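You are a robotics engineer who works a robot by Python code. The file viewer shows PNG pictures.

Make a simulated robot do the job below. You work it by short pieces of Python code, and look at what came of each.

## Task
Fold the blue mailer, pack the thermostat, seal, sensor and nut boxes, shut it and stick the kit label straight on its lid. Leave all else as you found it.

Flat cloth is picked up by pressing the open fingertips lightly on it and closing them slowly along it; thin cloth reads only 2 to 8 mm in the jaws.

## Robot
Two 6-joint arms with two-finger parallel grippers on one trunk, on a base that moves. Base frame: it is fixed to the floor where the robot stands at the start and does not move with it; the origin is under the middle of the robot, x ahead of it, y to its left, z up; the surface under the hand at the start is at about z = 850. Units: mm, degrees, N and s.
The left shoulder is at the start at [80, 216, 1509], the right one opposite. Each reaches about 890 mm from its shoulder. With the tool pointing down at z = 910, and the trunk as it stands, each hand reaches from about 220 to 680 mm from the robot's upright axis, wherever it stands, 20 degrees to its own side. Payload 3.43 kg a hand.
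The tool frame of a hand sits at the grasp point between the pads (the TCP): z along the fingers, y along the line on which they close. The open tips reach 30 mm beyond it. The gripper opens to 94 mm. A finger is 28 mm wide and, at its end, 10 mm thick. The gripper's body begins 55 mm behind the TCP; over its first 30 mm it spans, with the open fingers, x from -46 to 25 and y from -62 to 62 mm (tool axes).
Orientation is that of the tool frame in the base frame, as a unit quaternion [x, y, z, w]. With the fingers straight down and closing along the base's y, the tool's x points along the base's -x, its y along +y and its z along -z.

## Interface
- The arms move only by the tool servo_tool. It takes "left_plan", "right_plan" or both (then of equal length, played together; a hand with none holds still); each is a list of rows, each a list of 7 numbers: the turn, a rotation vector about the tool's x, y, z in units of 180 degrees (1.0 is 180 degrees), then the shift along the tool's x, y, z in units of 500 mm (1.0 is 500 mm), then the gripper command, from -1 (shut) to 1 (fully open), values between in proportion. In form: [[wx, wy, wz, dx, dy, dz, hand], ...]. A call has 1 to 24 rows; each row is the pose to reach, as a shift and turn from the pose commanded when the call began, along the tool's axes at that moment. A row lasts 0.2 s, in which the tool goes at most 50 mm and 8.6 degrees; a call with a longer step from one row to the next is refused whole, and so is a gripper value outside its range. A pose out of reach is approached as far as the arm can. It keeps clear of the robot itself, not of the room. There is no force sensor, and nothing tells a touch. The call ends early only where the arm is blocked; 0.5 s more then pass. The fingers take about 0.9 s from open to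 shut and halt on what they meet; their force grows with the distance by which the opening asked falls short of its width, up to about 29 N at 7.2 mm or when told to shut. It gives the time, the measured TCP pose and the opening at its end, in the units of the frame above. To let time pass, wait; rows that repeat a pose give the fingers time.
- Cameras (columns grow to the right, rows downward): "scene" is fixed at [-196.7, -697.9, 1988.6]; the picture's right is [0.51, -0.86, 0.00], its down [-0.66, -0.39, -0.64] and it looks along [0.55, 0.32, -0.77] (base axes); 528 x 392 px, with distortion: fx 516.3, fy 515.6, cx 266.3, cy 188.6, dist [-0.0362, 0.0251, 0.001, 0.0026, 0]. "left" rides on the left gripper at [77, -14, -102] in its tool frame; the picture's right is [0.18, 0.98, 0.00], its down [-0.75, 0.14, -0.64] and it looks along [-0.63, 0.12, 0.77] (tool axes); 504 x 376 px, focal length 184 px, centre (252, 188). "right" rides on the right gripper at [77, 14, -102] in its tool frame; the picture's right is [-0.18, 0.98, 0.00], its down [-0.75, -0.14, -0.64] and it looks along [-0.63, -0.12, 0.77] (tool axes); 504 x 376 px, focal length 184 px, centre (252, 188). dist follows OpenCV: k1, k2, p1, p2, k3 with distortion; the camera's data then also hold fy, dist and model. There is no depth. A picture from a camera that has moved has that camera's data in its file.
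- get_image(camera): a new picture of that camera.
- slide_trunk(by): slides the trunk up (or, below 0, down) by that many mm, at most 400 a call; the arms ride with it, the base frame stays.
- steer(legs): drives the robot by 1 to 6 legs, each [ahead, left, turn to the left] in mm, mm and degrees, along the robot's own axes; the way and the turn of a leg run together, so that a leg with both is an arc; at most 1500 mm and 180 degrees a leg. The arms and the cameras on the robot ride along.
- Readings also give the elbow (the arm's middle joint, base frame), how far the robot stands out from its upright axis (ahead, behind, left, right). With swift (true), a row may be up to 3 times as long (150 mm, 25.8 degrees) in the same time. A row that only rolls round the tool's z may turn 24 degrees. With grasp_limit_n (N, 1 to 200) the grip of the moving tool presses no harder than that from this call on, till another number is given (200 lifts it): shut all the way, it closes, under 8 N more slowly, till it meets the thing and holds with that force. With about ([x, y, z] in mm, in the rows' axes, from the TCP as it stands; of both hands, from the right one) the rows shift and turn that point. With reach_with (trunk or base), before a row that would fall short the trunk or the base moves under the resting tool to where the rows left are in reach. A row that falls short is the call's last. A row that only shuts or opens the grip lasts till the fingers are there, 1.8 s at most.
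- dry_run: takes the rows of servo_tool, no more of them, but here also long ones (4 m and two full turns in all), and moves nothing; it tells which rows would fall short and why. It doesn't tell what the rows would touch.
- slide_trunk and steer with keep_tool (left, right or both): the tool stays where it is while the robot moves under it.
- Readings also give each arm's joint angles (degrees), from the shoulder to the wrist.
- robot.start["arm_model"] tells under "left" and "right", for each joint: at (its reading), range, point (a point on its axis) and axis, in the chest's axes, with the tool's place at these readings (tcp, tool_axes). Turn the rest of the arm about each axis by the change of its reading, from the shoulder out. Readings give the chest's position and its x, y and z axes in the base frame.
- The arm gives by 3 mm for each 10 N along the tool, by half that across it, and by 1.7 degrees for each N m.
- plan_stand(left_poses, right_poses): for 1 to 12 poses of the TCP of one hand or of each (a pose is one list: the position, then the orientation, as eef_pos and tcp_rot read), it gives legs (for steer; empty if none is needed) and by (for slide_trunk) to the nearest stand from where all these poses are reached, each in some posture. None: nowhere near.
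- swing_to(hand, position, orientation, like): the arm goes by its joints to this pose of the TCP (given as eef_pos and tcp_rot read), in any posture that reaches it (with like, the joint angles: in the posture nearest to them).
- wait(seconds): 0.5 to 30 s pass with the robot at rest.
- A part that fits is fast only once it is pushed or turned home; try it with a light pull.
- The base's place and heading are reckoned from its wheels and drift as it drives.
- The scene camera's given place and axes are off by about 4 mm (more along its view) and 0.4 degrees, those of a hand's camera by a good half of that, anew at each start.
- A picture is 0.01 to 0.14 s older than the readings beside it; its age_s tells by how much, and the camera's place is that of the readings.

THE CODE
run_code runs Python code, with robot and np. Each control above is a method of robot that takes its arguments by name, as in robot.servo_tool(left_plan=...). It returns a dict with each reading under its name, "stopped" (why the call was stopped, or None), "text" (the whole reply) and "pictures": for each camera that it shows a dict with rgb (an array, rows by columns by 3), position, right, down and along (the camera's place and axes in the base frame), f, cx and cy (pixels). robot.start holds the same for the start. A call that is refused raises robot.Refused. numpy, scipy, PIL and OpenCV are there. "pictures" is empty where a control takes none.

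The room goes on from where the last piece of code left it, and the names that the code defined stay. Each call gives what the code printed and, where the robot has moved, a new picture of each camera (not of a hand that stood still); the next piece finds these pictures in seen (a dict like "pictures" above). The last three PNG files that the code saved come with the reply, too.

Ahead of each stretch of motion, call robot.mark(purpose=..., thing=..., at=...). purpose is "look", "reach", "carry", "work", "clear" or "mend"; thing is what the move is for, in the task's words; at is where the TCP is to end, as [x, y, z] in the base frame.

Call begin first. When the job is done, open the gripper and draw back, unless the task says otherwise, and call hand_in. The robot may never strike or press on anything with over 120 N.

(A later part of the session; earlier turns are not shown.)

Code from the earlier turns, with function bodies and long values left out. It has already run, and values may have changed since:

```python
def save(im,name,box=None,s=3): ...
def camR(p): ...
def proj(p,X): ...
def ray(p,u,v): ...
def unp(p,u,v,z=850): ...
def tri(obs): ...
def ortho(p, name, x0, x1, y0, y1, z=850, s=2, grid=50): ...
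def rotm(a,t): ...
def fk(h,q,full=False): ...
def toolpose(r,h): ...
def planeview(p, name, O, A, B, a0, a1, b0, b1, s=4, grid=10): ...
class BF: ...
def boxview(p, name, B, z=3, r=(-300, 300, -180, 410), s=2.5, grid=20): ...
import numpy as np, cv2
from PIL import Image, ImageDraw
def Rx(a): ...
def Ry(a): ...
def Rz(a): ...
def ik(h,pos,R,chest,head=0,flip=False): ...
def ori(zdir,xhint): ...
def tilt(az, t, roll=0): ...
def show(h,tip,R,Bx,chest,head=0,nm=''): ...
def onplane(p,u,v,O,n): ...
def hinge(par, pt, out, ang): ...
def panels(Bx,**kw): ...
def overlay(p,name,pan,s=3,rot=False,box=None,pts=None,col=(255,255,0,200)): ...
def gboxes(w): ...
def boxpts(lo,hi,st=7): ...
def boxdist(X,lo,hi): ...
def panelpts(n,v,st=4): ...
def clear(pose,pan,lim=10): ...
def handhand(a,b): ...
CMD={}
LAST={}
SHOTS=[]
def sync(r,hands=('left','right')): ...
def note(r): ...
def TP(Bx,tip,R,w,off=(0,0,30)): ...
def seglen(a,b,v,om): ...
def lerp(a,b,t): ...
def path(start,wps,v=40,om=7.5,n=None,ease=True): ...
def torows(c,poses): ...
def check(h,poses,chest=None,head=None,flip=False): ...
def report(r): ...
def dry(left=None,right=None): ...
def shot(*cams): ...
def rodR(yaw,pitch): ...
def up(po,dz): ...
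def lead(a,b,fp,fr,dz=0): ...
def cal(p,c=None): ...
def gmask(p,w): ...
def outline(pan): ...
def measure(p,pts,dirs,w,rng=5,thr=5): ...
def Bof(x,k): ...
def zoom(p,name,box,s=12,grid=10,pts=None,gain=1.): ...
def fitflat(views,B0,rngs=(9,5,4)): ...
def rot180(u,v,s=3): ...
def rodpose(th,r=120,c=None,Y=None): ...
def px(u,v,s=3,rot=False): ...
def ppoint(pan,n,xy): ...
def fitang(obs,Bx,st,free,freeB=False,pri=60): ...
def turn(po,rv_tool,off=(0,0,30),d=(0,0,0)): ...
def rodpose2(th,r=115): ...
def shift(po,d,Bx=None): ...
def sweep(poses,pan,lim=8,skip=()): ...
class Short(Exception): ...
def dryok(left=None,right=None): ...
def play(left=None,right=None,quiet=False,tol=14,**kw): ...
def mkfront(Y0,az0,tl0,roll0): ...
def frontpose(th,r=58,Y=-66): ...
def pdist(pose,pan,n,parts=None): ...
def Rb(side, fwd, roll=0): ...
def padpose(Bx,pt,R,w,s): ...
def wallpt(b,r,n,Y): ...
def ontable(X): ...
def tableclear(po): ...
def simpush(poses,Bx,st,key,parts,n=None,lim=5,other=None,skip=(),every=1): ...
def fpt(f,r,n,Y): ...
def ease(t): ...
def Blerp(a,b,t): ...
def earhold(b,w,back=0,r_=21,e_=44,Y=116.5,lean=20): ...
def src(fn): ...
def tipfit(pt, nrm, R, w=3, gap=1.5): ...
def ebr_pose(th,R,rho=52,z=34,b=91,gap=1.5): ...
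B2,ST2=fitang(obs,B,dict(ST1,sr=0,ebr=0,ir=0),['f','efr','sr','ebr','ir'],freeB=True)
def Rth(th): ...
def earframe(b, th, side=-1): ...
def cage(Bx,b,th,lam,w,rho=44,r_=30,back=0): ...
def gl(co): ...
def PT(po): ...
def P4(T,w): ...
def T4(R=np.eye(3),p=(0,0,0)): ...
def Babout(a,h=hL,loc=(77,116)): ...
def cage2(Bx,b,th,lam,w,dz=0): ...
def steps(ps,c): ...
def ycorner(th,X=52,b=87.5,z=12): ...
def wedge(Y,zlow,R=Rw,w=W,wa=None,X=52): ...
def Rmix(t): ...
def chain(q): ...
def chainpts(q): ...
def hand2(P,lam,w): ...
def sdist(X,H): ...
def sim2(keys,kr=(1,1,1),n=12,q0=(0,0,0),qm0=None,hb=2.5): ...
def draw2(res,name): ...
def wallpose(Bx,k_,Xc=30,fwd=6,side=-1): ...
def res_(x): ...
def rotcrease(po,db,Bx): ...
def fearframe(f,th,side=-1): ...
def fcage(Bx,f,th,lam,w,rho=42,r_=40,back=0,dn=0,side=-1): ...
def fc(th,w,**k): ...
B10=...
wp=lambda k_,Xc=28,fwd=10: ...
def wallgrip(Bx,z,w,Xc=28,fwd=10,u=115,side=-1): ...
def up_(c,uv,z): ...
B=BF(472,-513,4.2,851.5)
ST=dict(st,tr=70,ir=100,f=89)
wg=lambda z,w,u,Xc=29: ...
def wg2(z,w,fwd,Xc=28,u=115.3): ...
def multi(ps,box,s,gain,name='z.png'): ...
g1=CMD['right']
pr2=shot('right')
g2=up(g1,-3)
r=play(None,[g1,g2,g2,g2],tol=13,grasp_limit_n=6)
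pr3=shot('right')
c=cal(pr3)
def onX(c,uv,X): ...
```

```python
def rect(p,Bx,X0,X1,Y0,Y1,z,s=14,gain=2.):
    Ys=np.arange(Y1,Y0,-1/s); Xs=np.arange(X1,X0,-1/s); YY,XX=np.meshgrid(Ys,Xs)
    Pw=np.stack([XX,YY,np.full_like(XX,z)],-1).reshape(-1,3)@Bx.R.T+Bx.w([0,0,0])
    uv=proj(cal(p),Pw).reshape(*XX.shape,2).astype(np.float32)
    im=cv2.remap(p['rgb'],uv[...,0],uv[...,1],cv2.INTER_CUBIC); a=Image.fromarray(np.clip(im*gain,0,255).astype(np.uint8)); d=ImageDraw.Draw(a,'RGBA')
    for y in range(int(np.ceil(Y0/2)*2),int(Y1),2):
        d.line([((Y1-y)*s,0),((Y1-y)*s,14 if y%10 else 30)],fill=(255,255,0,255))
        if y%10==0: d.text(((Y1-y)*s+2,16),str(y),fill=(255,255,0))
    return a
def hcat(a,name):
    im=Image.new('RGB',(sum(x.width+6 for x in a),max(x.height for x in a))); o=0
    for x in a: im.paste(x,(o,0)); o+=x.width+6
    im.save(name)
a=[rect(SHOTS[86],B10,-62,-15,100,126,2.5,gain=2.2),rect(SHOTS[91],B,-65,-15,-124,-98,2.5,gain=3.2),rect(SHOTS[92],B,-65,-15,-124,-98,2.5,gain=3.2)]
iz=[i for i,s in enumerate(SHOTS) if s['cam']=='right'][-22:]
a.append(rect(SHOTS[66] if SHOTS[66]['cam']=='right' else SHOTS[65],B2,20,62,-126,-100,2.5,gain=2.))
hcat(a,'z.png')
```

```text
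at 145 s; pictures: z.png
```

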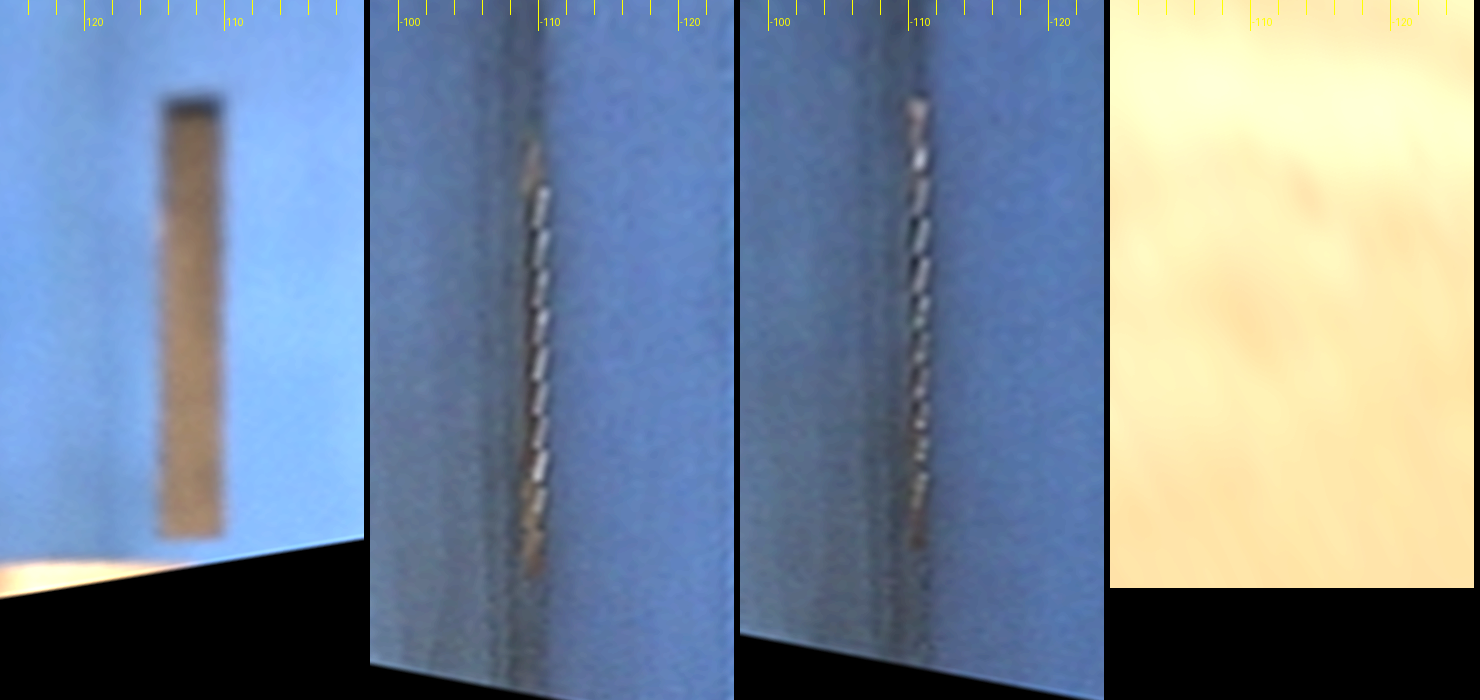

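```python
g3=up(g2,-6)
r=play(None,[g2,up(g2,-3),g3,g3],tol=18,grasp_limit_n=14)
pr4=shot('right'); print(B.b(toolpose(r,'right')[0]+toolpose(r,'right')[1][:,2]*30).round(1)); print(r['text'][-120:])
multi([pr3,pr4],(170,95,290,215),6,2.4)
```

```text
left tcp [ 480.4 -394.4  897.6] err [-0.1  0.3  0.1] rot err [ 0.1 -0.2  0. ] w 6.6 q [-16. -14. 104.  -9. -62.  19.]
right tcp [ 493.7 -628.2  893.4] err [-0.2 -1.2 14.2] rot err [-0.3  0.3  0.5] w 13.3 q [-24. -10.  99. -11. -63.  23.]
t 146.3 chest [46.4, -541.9, 1476.7] stopped None
[  27.6 -116.5   15.6]
st position: [46.4, -541.9, 1476.7]
chest axes: [[1.0, 0.0034, 0.0022], [-0.0034, 1.0, 0.0003], [-0.0022, -0.0003, 1.0]]
at 146 s; pictures: scene, z.png
```

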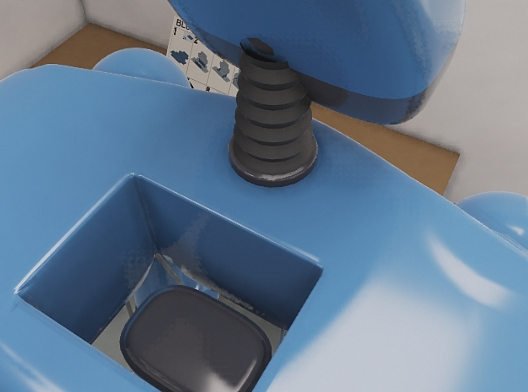

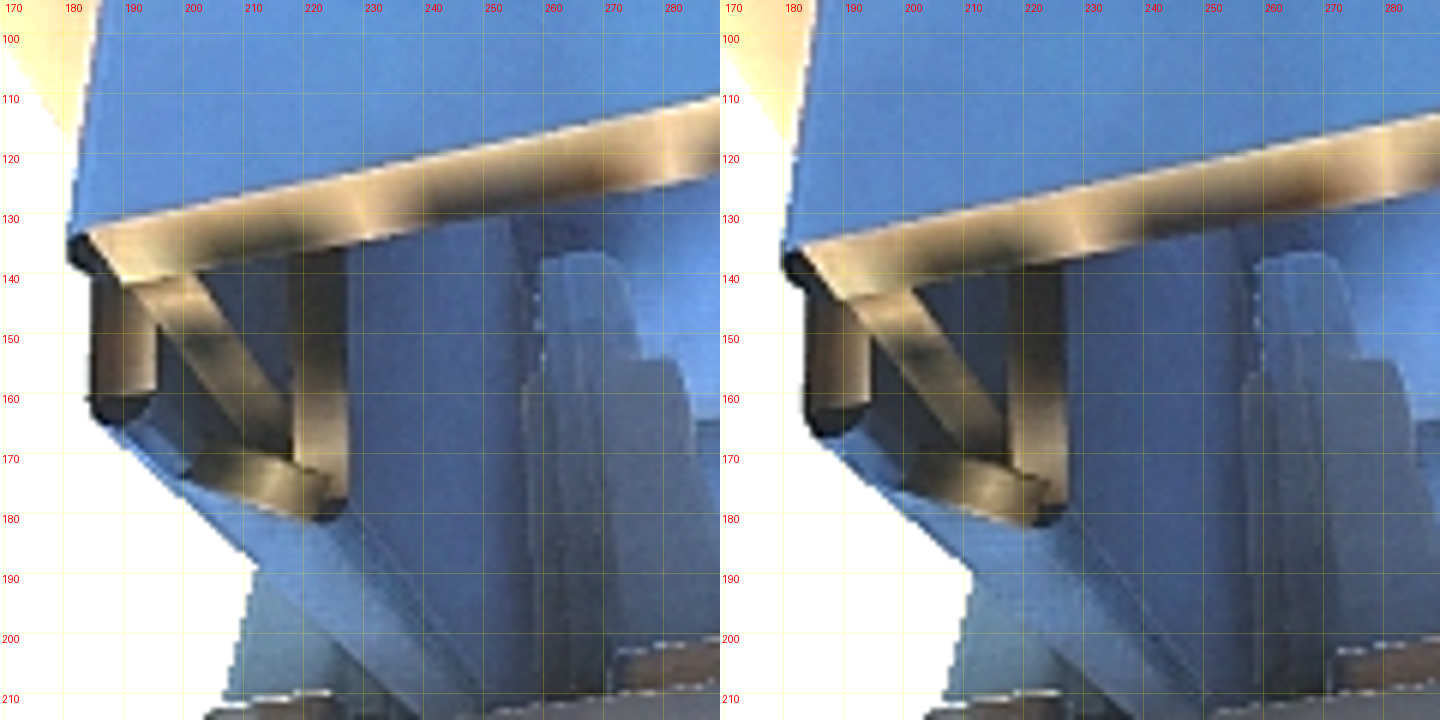

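```python
r=play(None,[g3,g3],tol=18,grasp_limit_n=200)
print(B.b(toolpose(r,'right')[0]+toolpose(r,'right')[1][:,2]*30).round(1)); pr5=shot('right')
r=play(None,[g3,g3],tol=18,grasp_limit_n=16)
pr6=shot('right'); print(B.b(toolpose(r,'right')[0]+toolpose(r,'right')[1][:,2]*30).round(1))
multi([pr5,pr6],(170,95,290,215),6,2.4)
```

```text
left tcp [ 480.3 -394.3  897.6] err [-0.2  0.4  0.1] rot err [ 0.  -0.3 -0.1] w 6.6 q [-16. -14. 104.  -9. -62.  19.]
right tcp [ 493.7 -628.2  893.3] err [-0.2 -1.2 14.1] rot err [-0.2  0.3  0.4] w 12.7 q [-24. -10.  99. -11. -63.  23.]
t 147.0 chest [46.2, -541.7, 1476.6] stopped None
[  27.6 -116.5   15.5]
left tcp [ 480.3 -394.3  897.6] err [-0.2  0.4  0.1] rot err [ 0.  -0.3 -0.1] w 6.6 q [-16. -14. 104.  -9. -62.  19.]
right tcp [ 493.7 -628.2  893.3] err [-0.2 -1.2 14.1] rot err [-0.3  0.3  0.5] w 12.8 q [-24. -10.  99. -11. -63.  23.]
t 147.7 chest [46.2, -541.6, 1476.6] stopped None
[  27.6 -116.5   15.5]
at 148 s; pictures: scene, z.png
```

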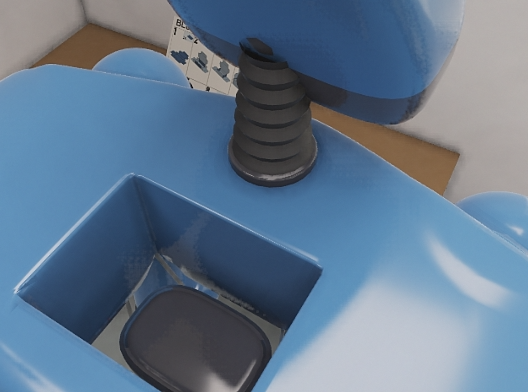

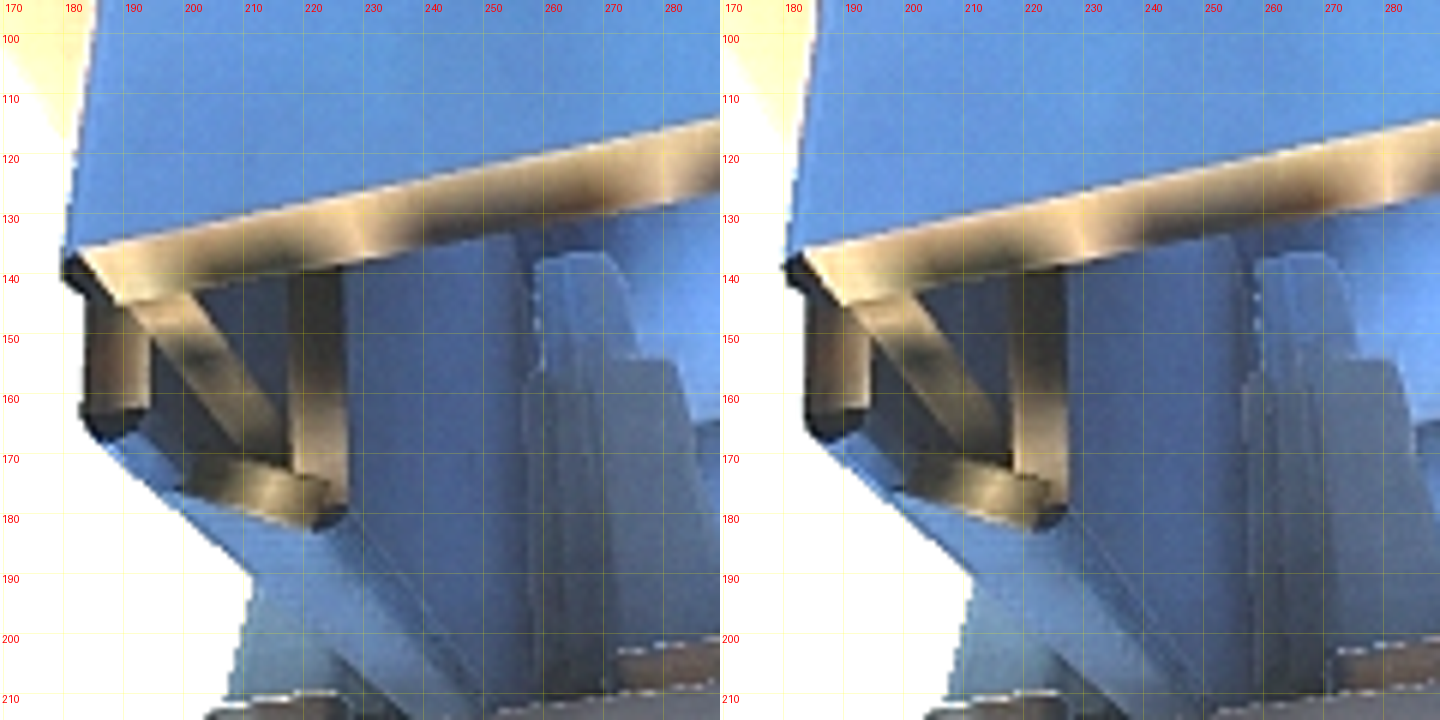

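```python
for lim in (11,7,4):
    r=play(None,[g3],tol=18,grasp_limit_n=lim,quiet=True)
    z_=B.b(toolpose(r,'right')[0]+toolpose(r,'right')[1][:,2]*30).round(1); print(lim,z_,r['right_gripper_width'],r['time'])
    if z_[2]<14.5: break
pr7=shot('right')
multi([pr6,pr7],(170,95,290,215),6,2.4)
```

```text
11 [  27.6 -116.4   15.2] 13.4 148.3
7 [  26.7 -115.6   13.1] 14.0 148.7
at 149 s; pictures: scene, z.png
```

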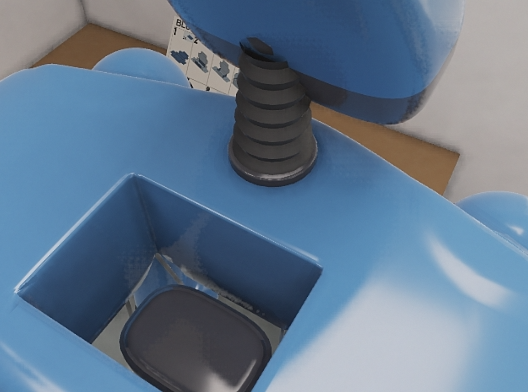

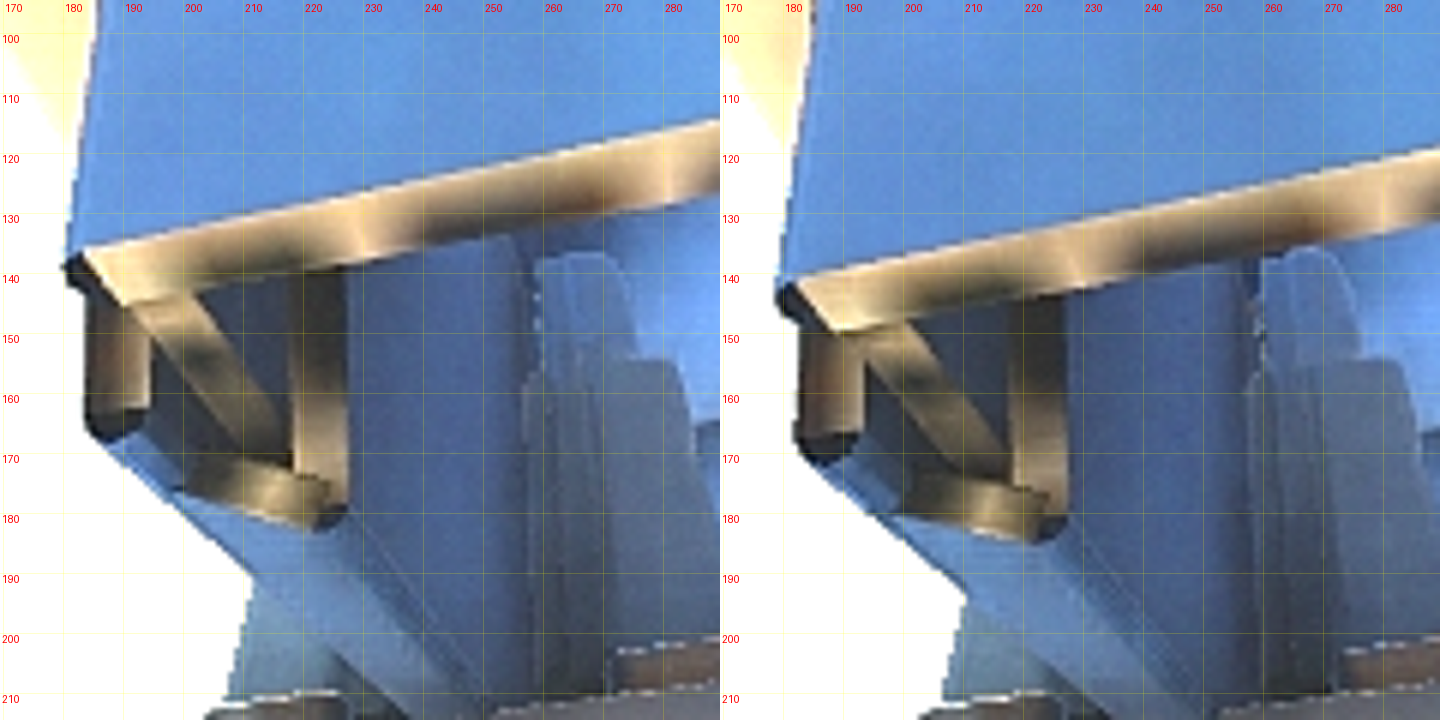

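```python
c=cal(pr7); tp=toolpose(LAST,'right')
o=tp[1].T@(np.array(c['position'])-tp[0]); print('cam',o.round(1))
for uv in [(134,229),(200,220.5),(250,214),(300,207.5),(372,198)]:
    d=tp[1].T@np.array(ray(c,*uv)); print(uv,[(o+d*(x-o[0])/d[0]).round(1) for x in (25,20,14)])
hcat([zoom(SHOTS[85],None,(350,0,504,130),s=5,gain=2.2),zoom(SHOTS[74],None,(370,0,504,90),s=5,gain=2.2)],'z.png')
zoom(pr7,'m.png',(190,180,320,235),s=10,gain=2.6)
```

```text
cam [  76.6   12.5 -104.1]
(134, 229) [array([ 25. , -46.9, -56.4]), array([ 20. , -52.7, -51.7]), array([ 14. , -59.6, -46.2])]
(200, 220.5) [array([ 25. , -18.1, -56.6]), array([ 20., -21., -52.]), array([ 14. , -24.6, -46.4])]
(250, 214) [array([ 25. ,   2. , -56.7]), array([ 20. ,   1. , -52.1]), array([ 14. ,  -0.2, -46.5])]
(300, 207.5) [array([ 25. ,  20.9, -56.8]), array([ 20. ,  21.7, -52.2]), array([ 14. ,  22.6, -46.7])]
(372, 198) [array([ 25. ,  45.9, -56.8]), array([ 20. ,  49.1, -52.3]), array([ 14. ,  53. , -46.8])]
at 149 s; pictures: z.png, m.png
```

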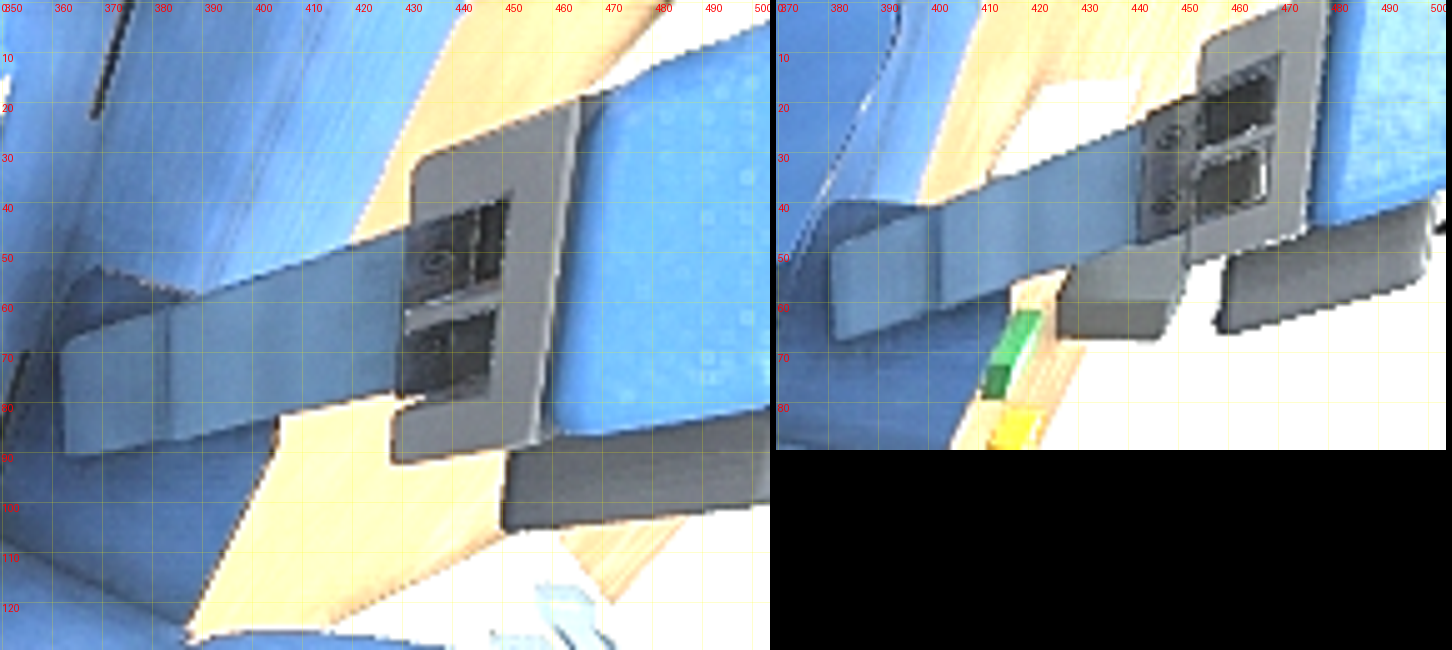

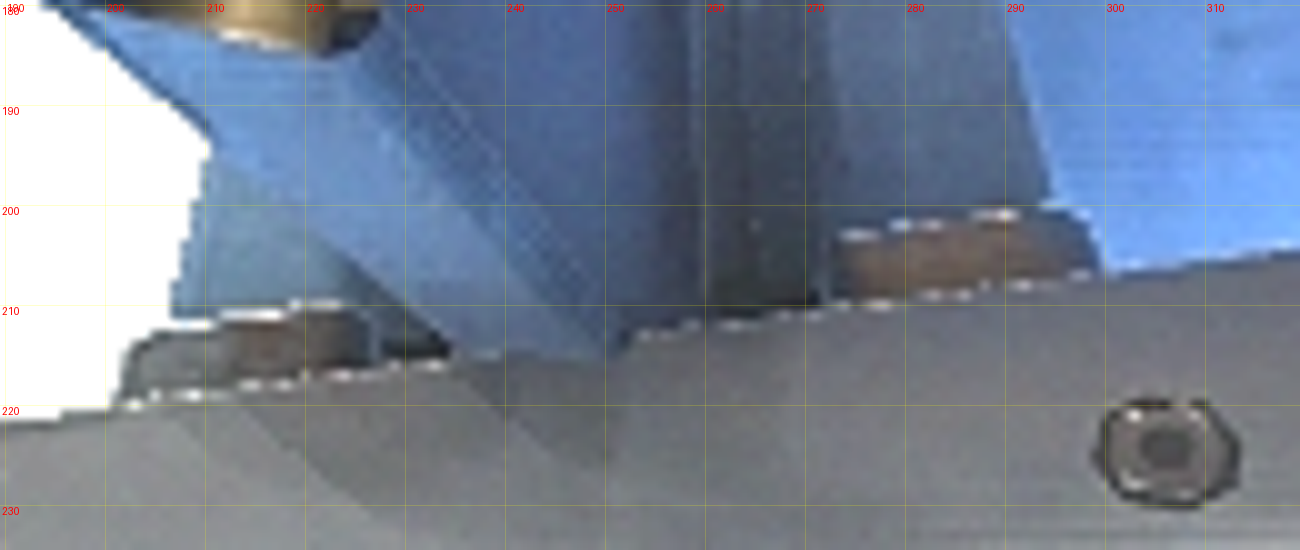

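```python
def st_(r): return B.b(toolpose(r,'right')[0]+toolpose(r,'right')[1][:,2]*30).round(1),r['right_gripper_width'],r['time']
r=play(None,[g3,g3],tol=18,grasp_limit_n=200,quiet=True); print(st_(r)); pr8=shot('right')
r=play(None,[g3,g3],tol=18,grasp_limit_n=6,quiet=True); print(st_(r)); pr9=shot('right')
multi([pr7,pr8,pr9],(175,130,255,225),6,2.4)
```

```text
(array([  27.9, -113.6,   11.4]), 13.4, 151.8)
(array([  27.9, -113.5,   11.4]), 13.8, 152.3)
at 152 s; pictures: scene, z.png
```

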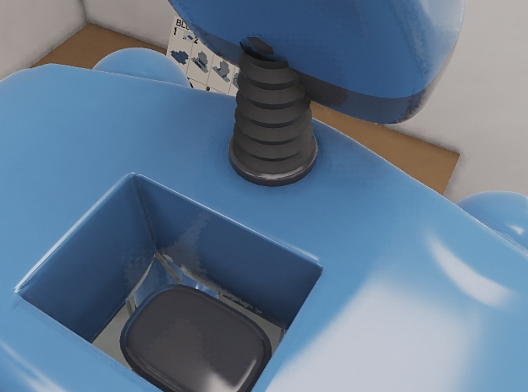

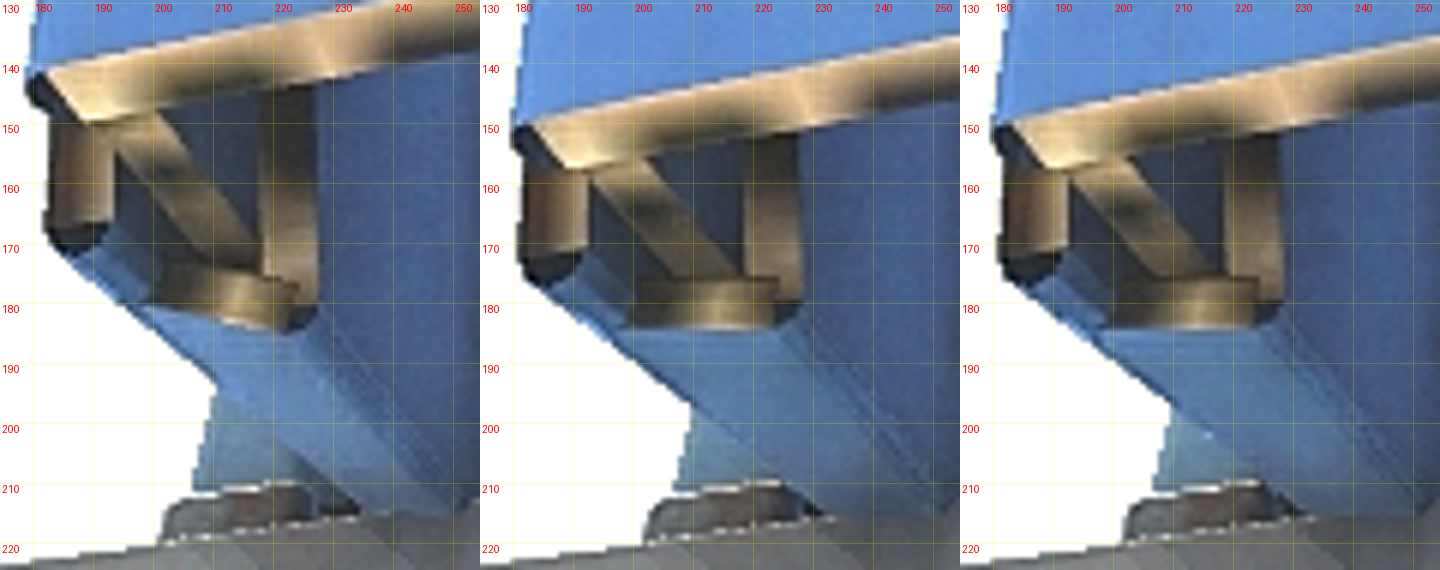

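```python
gt=wg2(16,0,29,u=115)
print(CMD['right'][0]-gt[0])
r=play(None,[lerp(g3,gt,.5),(gt[0],gt[1],26.),(gt[0],gt[1],26.),(gt[0],gt[1],26.)],tol=8,grasp_limit_n=200); print(st_(r))
pl,pr=shot('left','right')
multi([pr9,pr],(170,105,290,225),5,2.4); zoom(pl,'l.png',(0,95,70,185),s=8,gain=2.6)
```

```text
[  0.02197146  -0.29919434 -14.5       ]
left tcp [ 480.8 -393.7  897.7] err [0.3 1.  0.2] rot err [ 0.   0.1 -0.1] w 6.6 q [-16. -15. 104.  -9. -62.  19.]
right tcp [ 494.8 -627.4  893.1] err [ 1.  -0.7 -0.6] rot err [-0.3  0.  -0.1] w 26.1 q [-25. -10. 100. -11. -63.  24.]
t 153.3 chest [50.1, -541.9, 1475.0] stopped None
(array([  28.9, -116. ,   15.3]), 26.1, 153.3)
at 153 s; pictures: scene, right, z.png, l.png
```

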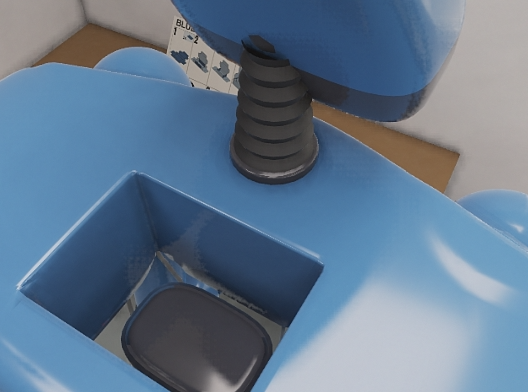

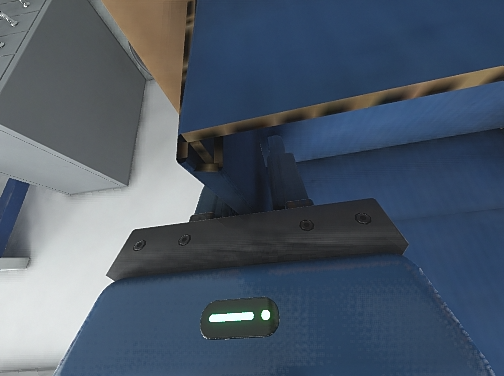

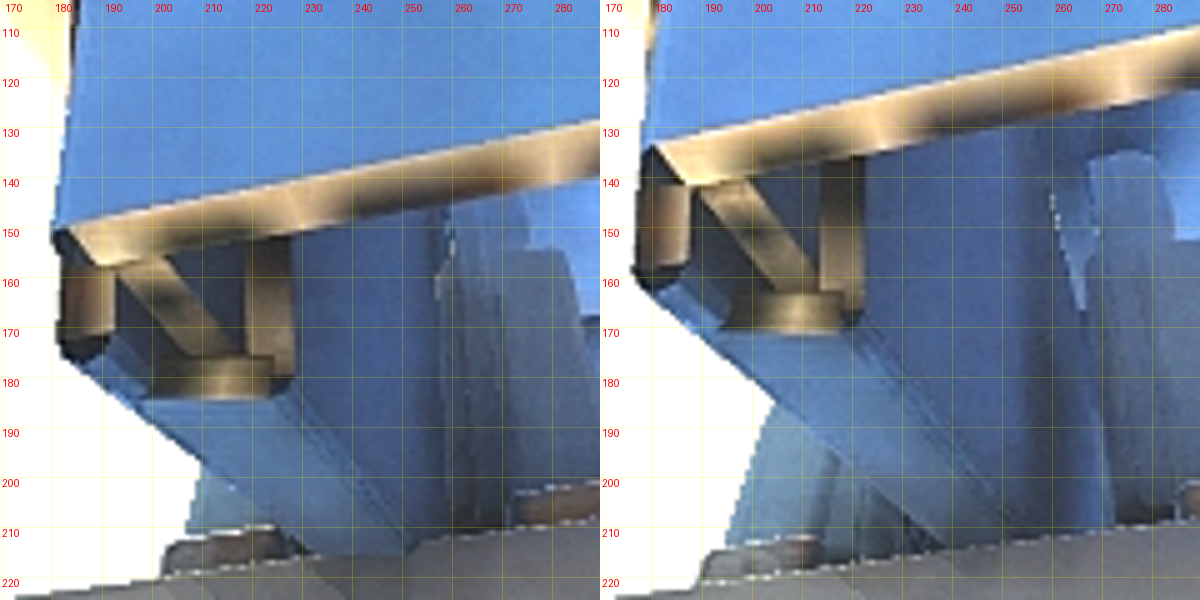

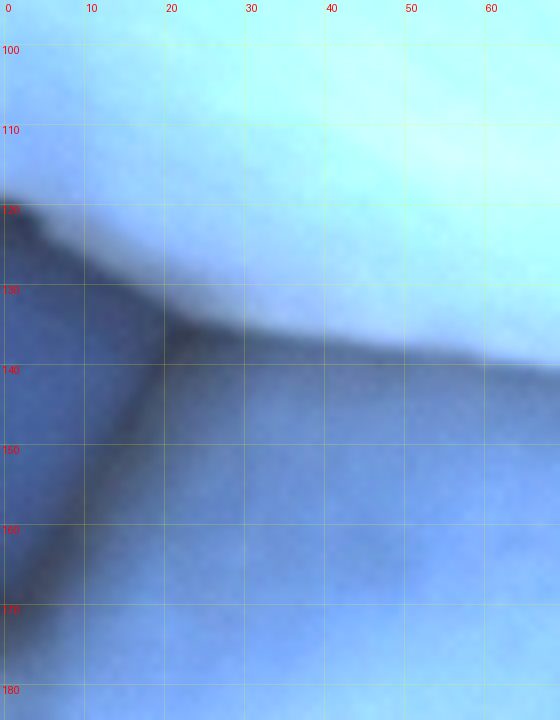

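```python
c=cal(pr)
print([up_(c,uv,2.7).round(1) for uv in [(259,140),(260,147),(262,157)]],onX(c,(180.5,158),-77).round(1),onX(c,(217.5,167),-73.5).round(1))
obs=[(pl,'il',(73,-70.5),(390,181)),(pr,'b',(0,116),(494,130))]
ST=dict(ST,tr=82,ir=98,sr=90,f=87,b=88,efr=90,ebr=90,ebl=88,efl=-30)
overlay(cal(pr),'r.png',panels(B,**ST)); overlay(cal(pl),'l.png',panels(B,**ST))
```

```text
[array([  25.2, -110.3,    2.7]), array([  35.8, -110.8,    2.7]), array([  53.7, -111. ,    2.7])] [ -77.  -120.3   76.9] [ -73.5 -114.1   78.2]
at 153 s; pictures: r.png, l.png
```

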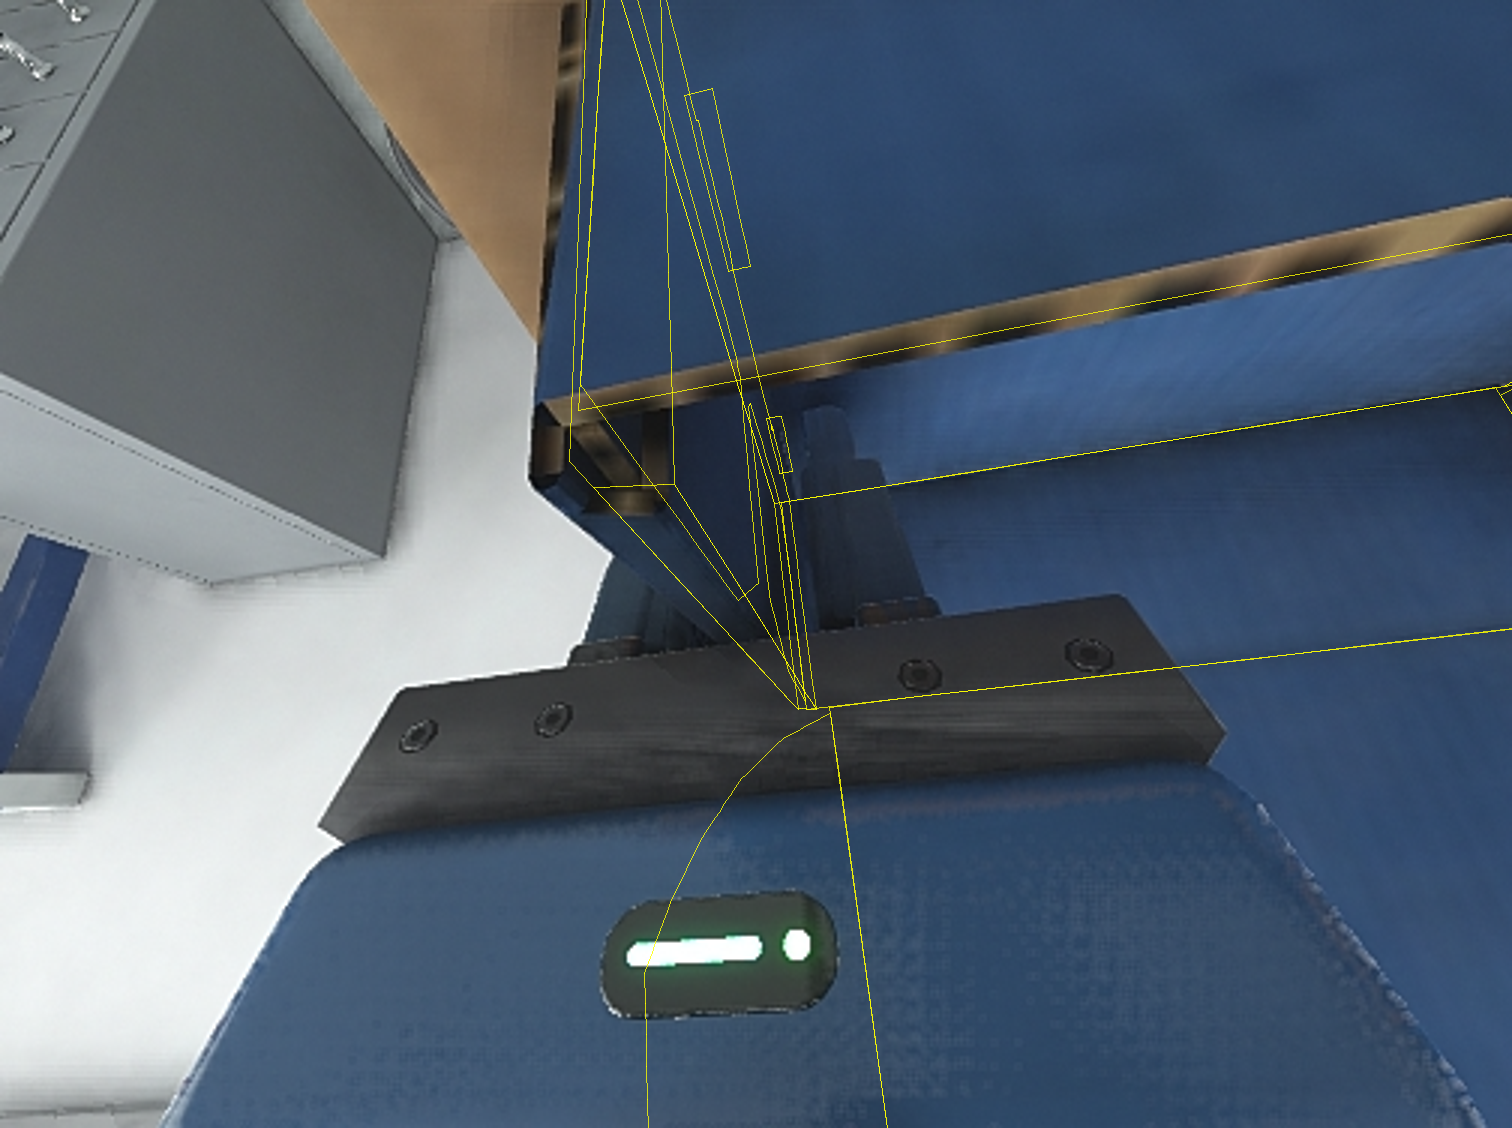

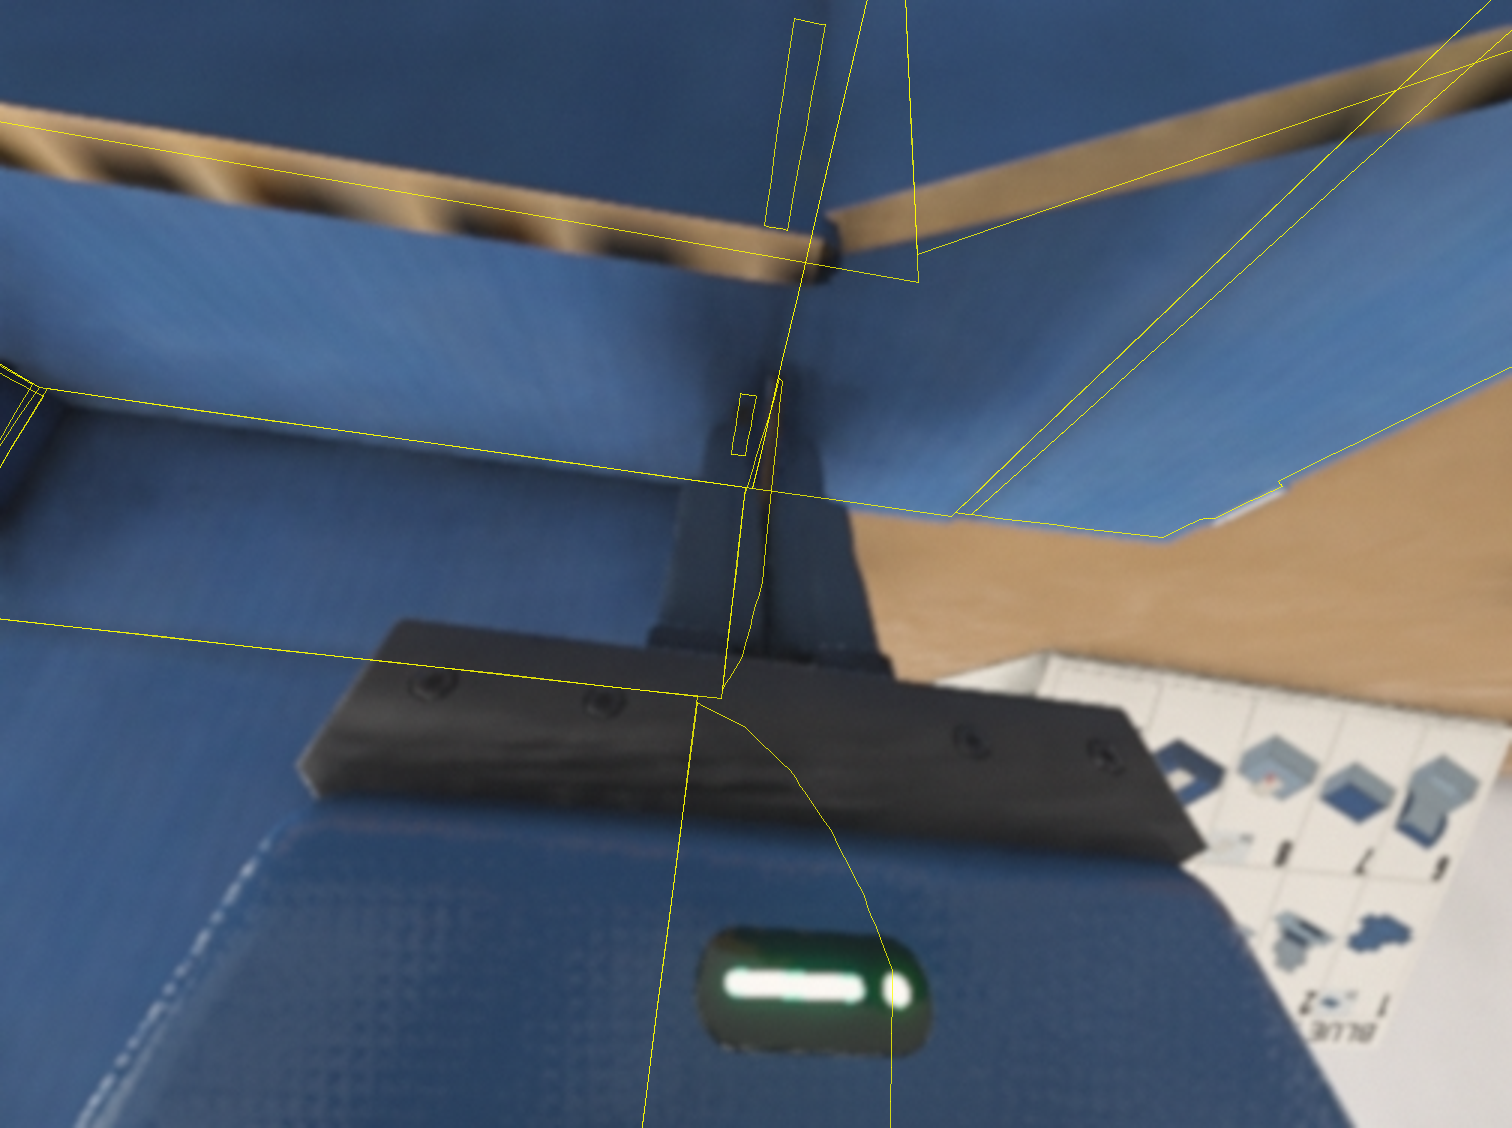

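```python
B=BF(472.8,-513.6,4.6,851.5)
for h,w0 in(('left',0.),('right',26.)):
    sync(LAST,[h]); CMD[h]=(CMD[h][0],CMD[h][1],w0)
def efl_pose(th,R,rho=48,z=36,f=87,gap=3):
    h,e,u,n=fearframe(f,th,1); return TP(B,tipfit(h+u*z+rho*e,n,R,gap=gap),R,0)
L0=CMD['left']; ax=L0[1][:,2]
Rv=Rb(0,5,0)
la=[(L0[0],L0[1],26.),(L0[0]-ax*8,L0[1],26.)]
la+=path(la[-1],[(L0[0]-ax*62+[0,0,6],L0[1],26.),TP(B,[-60,140,92],Rb(0,18,0),6),TP(B,[-126,143,84],Rb(0,12,0),0),efl_pose(-30,Rb(0,9,0),gap=12)],v=34,om=7)
ths=[-22,-5,14,34,54,74,94,112,128,140,147,150]
lb=[efl_pose(t,Rb(0,np.interp(t,[-30,60,110],[9,5,1]),0)) for t in ths]
print(len(la),sweep(la[2:],panels(B,**ST),14),min(handhand(p,CMD['right'])[0] for p in la+lb))
print(simpush(lb,B,ST,'efl',['f+','f-','g+','g-'],lim=14,every=2))
print(dryok(la+lb,None)); print(check('left',la[::2]+lb[::3])[:,[0,1,4]].round())
```

```text
10 {'f+/ebl': (12.3, 0), 'f-/ebl': (10.8, 0), 'g+/ebl': (13.6, 0), 'g-/ebl': (11.7, 0), 'f+/efl': (10.3, 6), 'g+/efl': (11.2, 7)} 70.7
0 -24 gap 0.5 f+ [52. 39.] {}  tbl 124.9
2 10 gap -0.1 f- [44. 39.] {}  tbl 37.3
4 56 gap 0.5 g- [50. 68.] {}  tbl 37.8
6 98 gap -0.1 g- [36. 67.] {}  tbl 39.7
8 129 gap 0.1 g- [48. 63.] {}  tbl 40.1
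10 147 gap 0.4 g- [55. 66.] {}  tbl 39.7
11 150 gap 0.5 g- [55. 66.] {}  tbl 39.6
150.0
(True, 'every row is in reach')
left 9 rows; d max 476 min margin 16.6 q min [-20. -29. 104.  -9. -98.  11.] max [ -7.  -6. 129.  -0. -62.  24.] step 12.0
[[-16. -15. -62.]
 [-16. -17. -66.]
 [-17. -21. -78.]
 [-18. -27. -88.]
 [-20. -29. -86.]
 [-15. -27. -85.]
 [ -7. -19. -91.]
 [-12.  -9. -97.]
 [-18.  -6. -98.]]
at 153 s; pictures: scene
```

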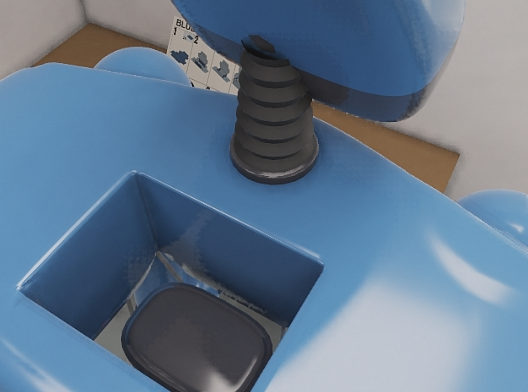

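```python
gR=(CMD['right'][0],CMD['right'][1],0.)
robot.mark(purpose='reach',thing='left front ear of the blue mailer',at=[float(v) for v in la[-1][0]])
r=play(None,[gR],quiet=True,grasp_limit_n=200)
r=play(la,None,tol=8)
pa_=shot('left')
robot.mark(purpose='work',thing='left front ear of the blue mailer',at=[float(v) for v in lb[-1][0]])
r=play(lb,None,tol=8)
pl,pr=shot('left','right')
overlay(cal(pa_),'m.png',panels(B,**ST),s=2); overlay(cal(pl),'l.png',panels(B,**dict(ST,efl=150)))
```

```text
left tcp [ 330.7 -382.5  914.4] err [ 2.2 -0.4 -1.3] rot err [0.2 0.5 0. ] w 0.0 q [-20. -28. 121.  -4. -85.  24.]
right tcp [ 494.  -627.5  894.8] err [-0.8 -0.1  1.7] rot err [0.2 0.  0.1] w 13.0 q [-25. -10. 100. -11. -63.  24.]
t 157.2 chest [50.6, -541.4, 1476.4] stopped None
left tcp [ 428.6 -430.9  919.9] err [-0.1  1.1 -0.9] rot err [ 0.1  0.1 -0.2] w 0.0 q [-20.  -6. 105.  -0. -98.  24.]
right tcp [ 493.5 -627.6  894.8] err [-1.3 -0.2  1.7] rot err [ 0.2 -0.   0.3] w 13.0 q [-25. -10. 100. -11. -63.  23.]
t 159.8 chest [50.2, -541.4, 1476.4] stopped None
at 160 s; pictures: scene, right, left, m.png, l.png
```

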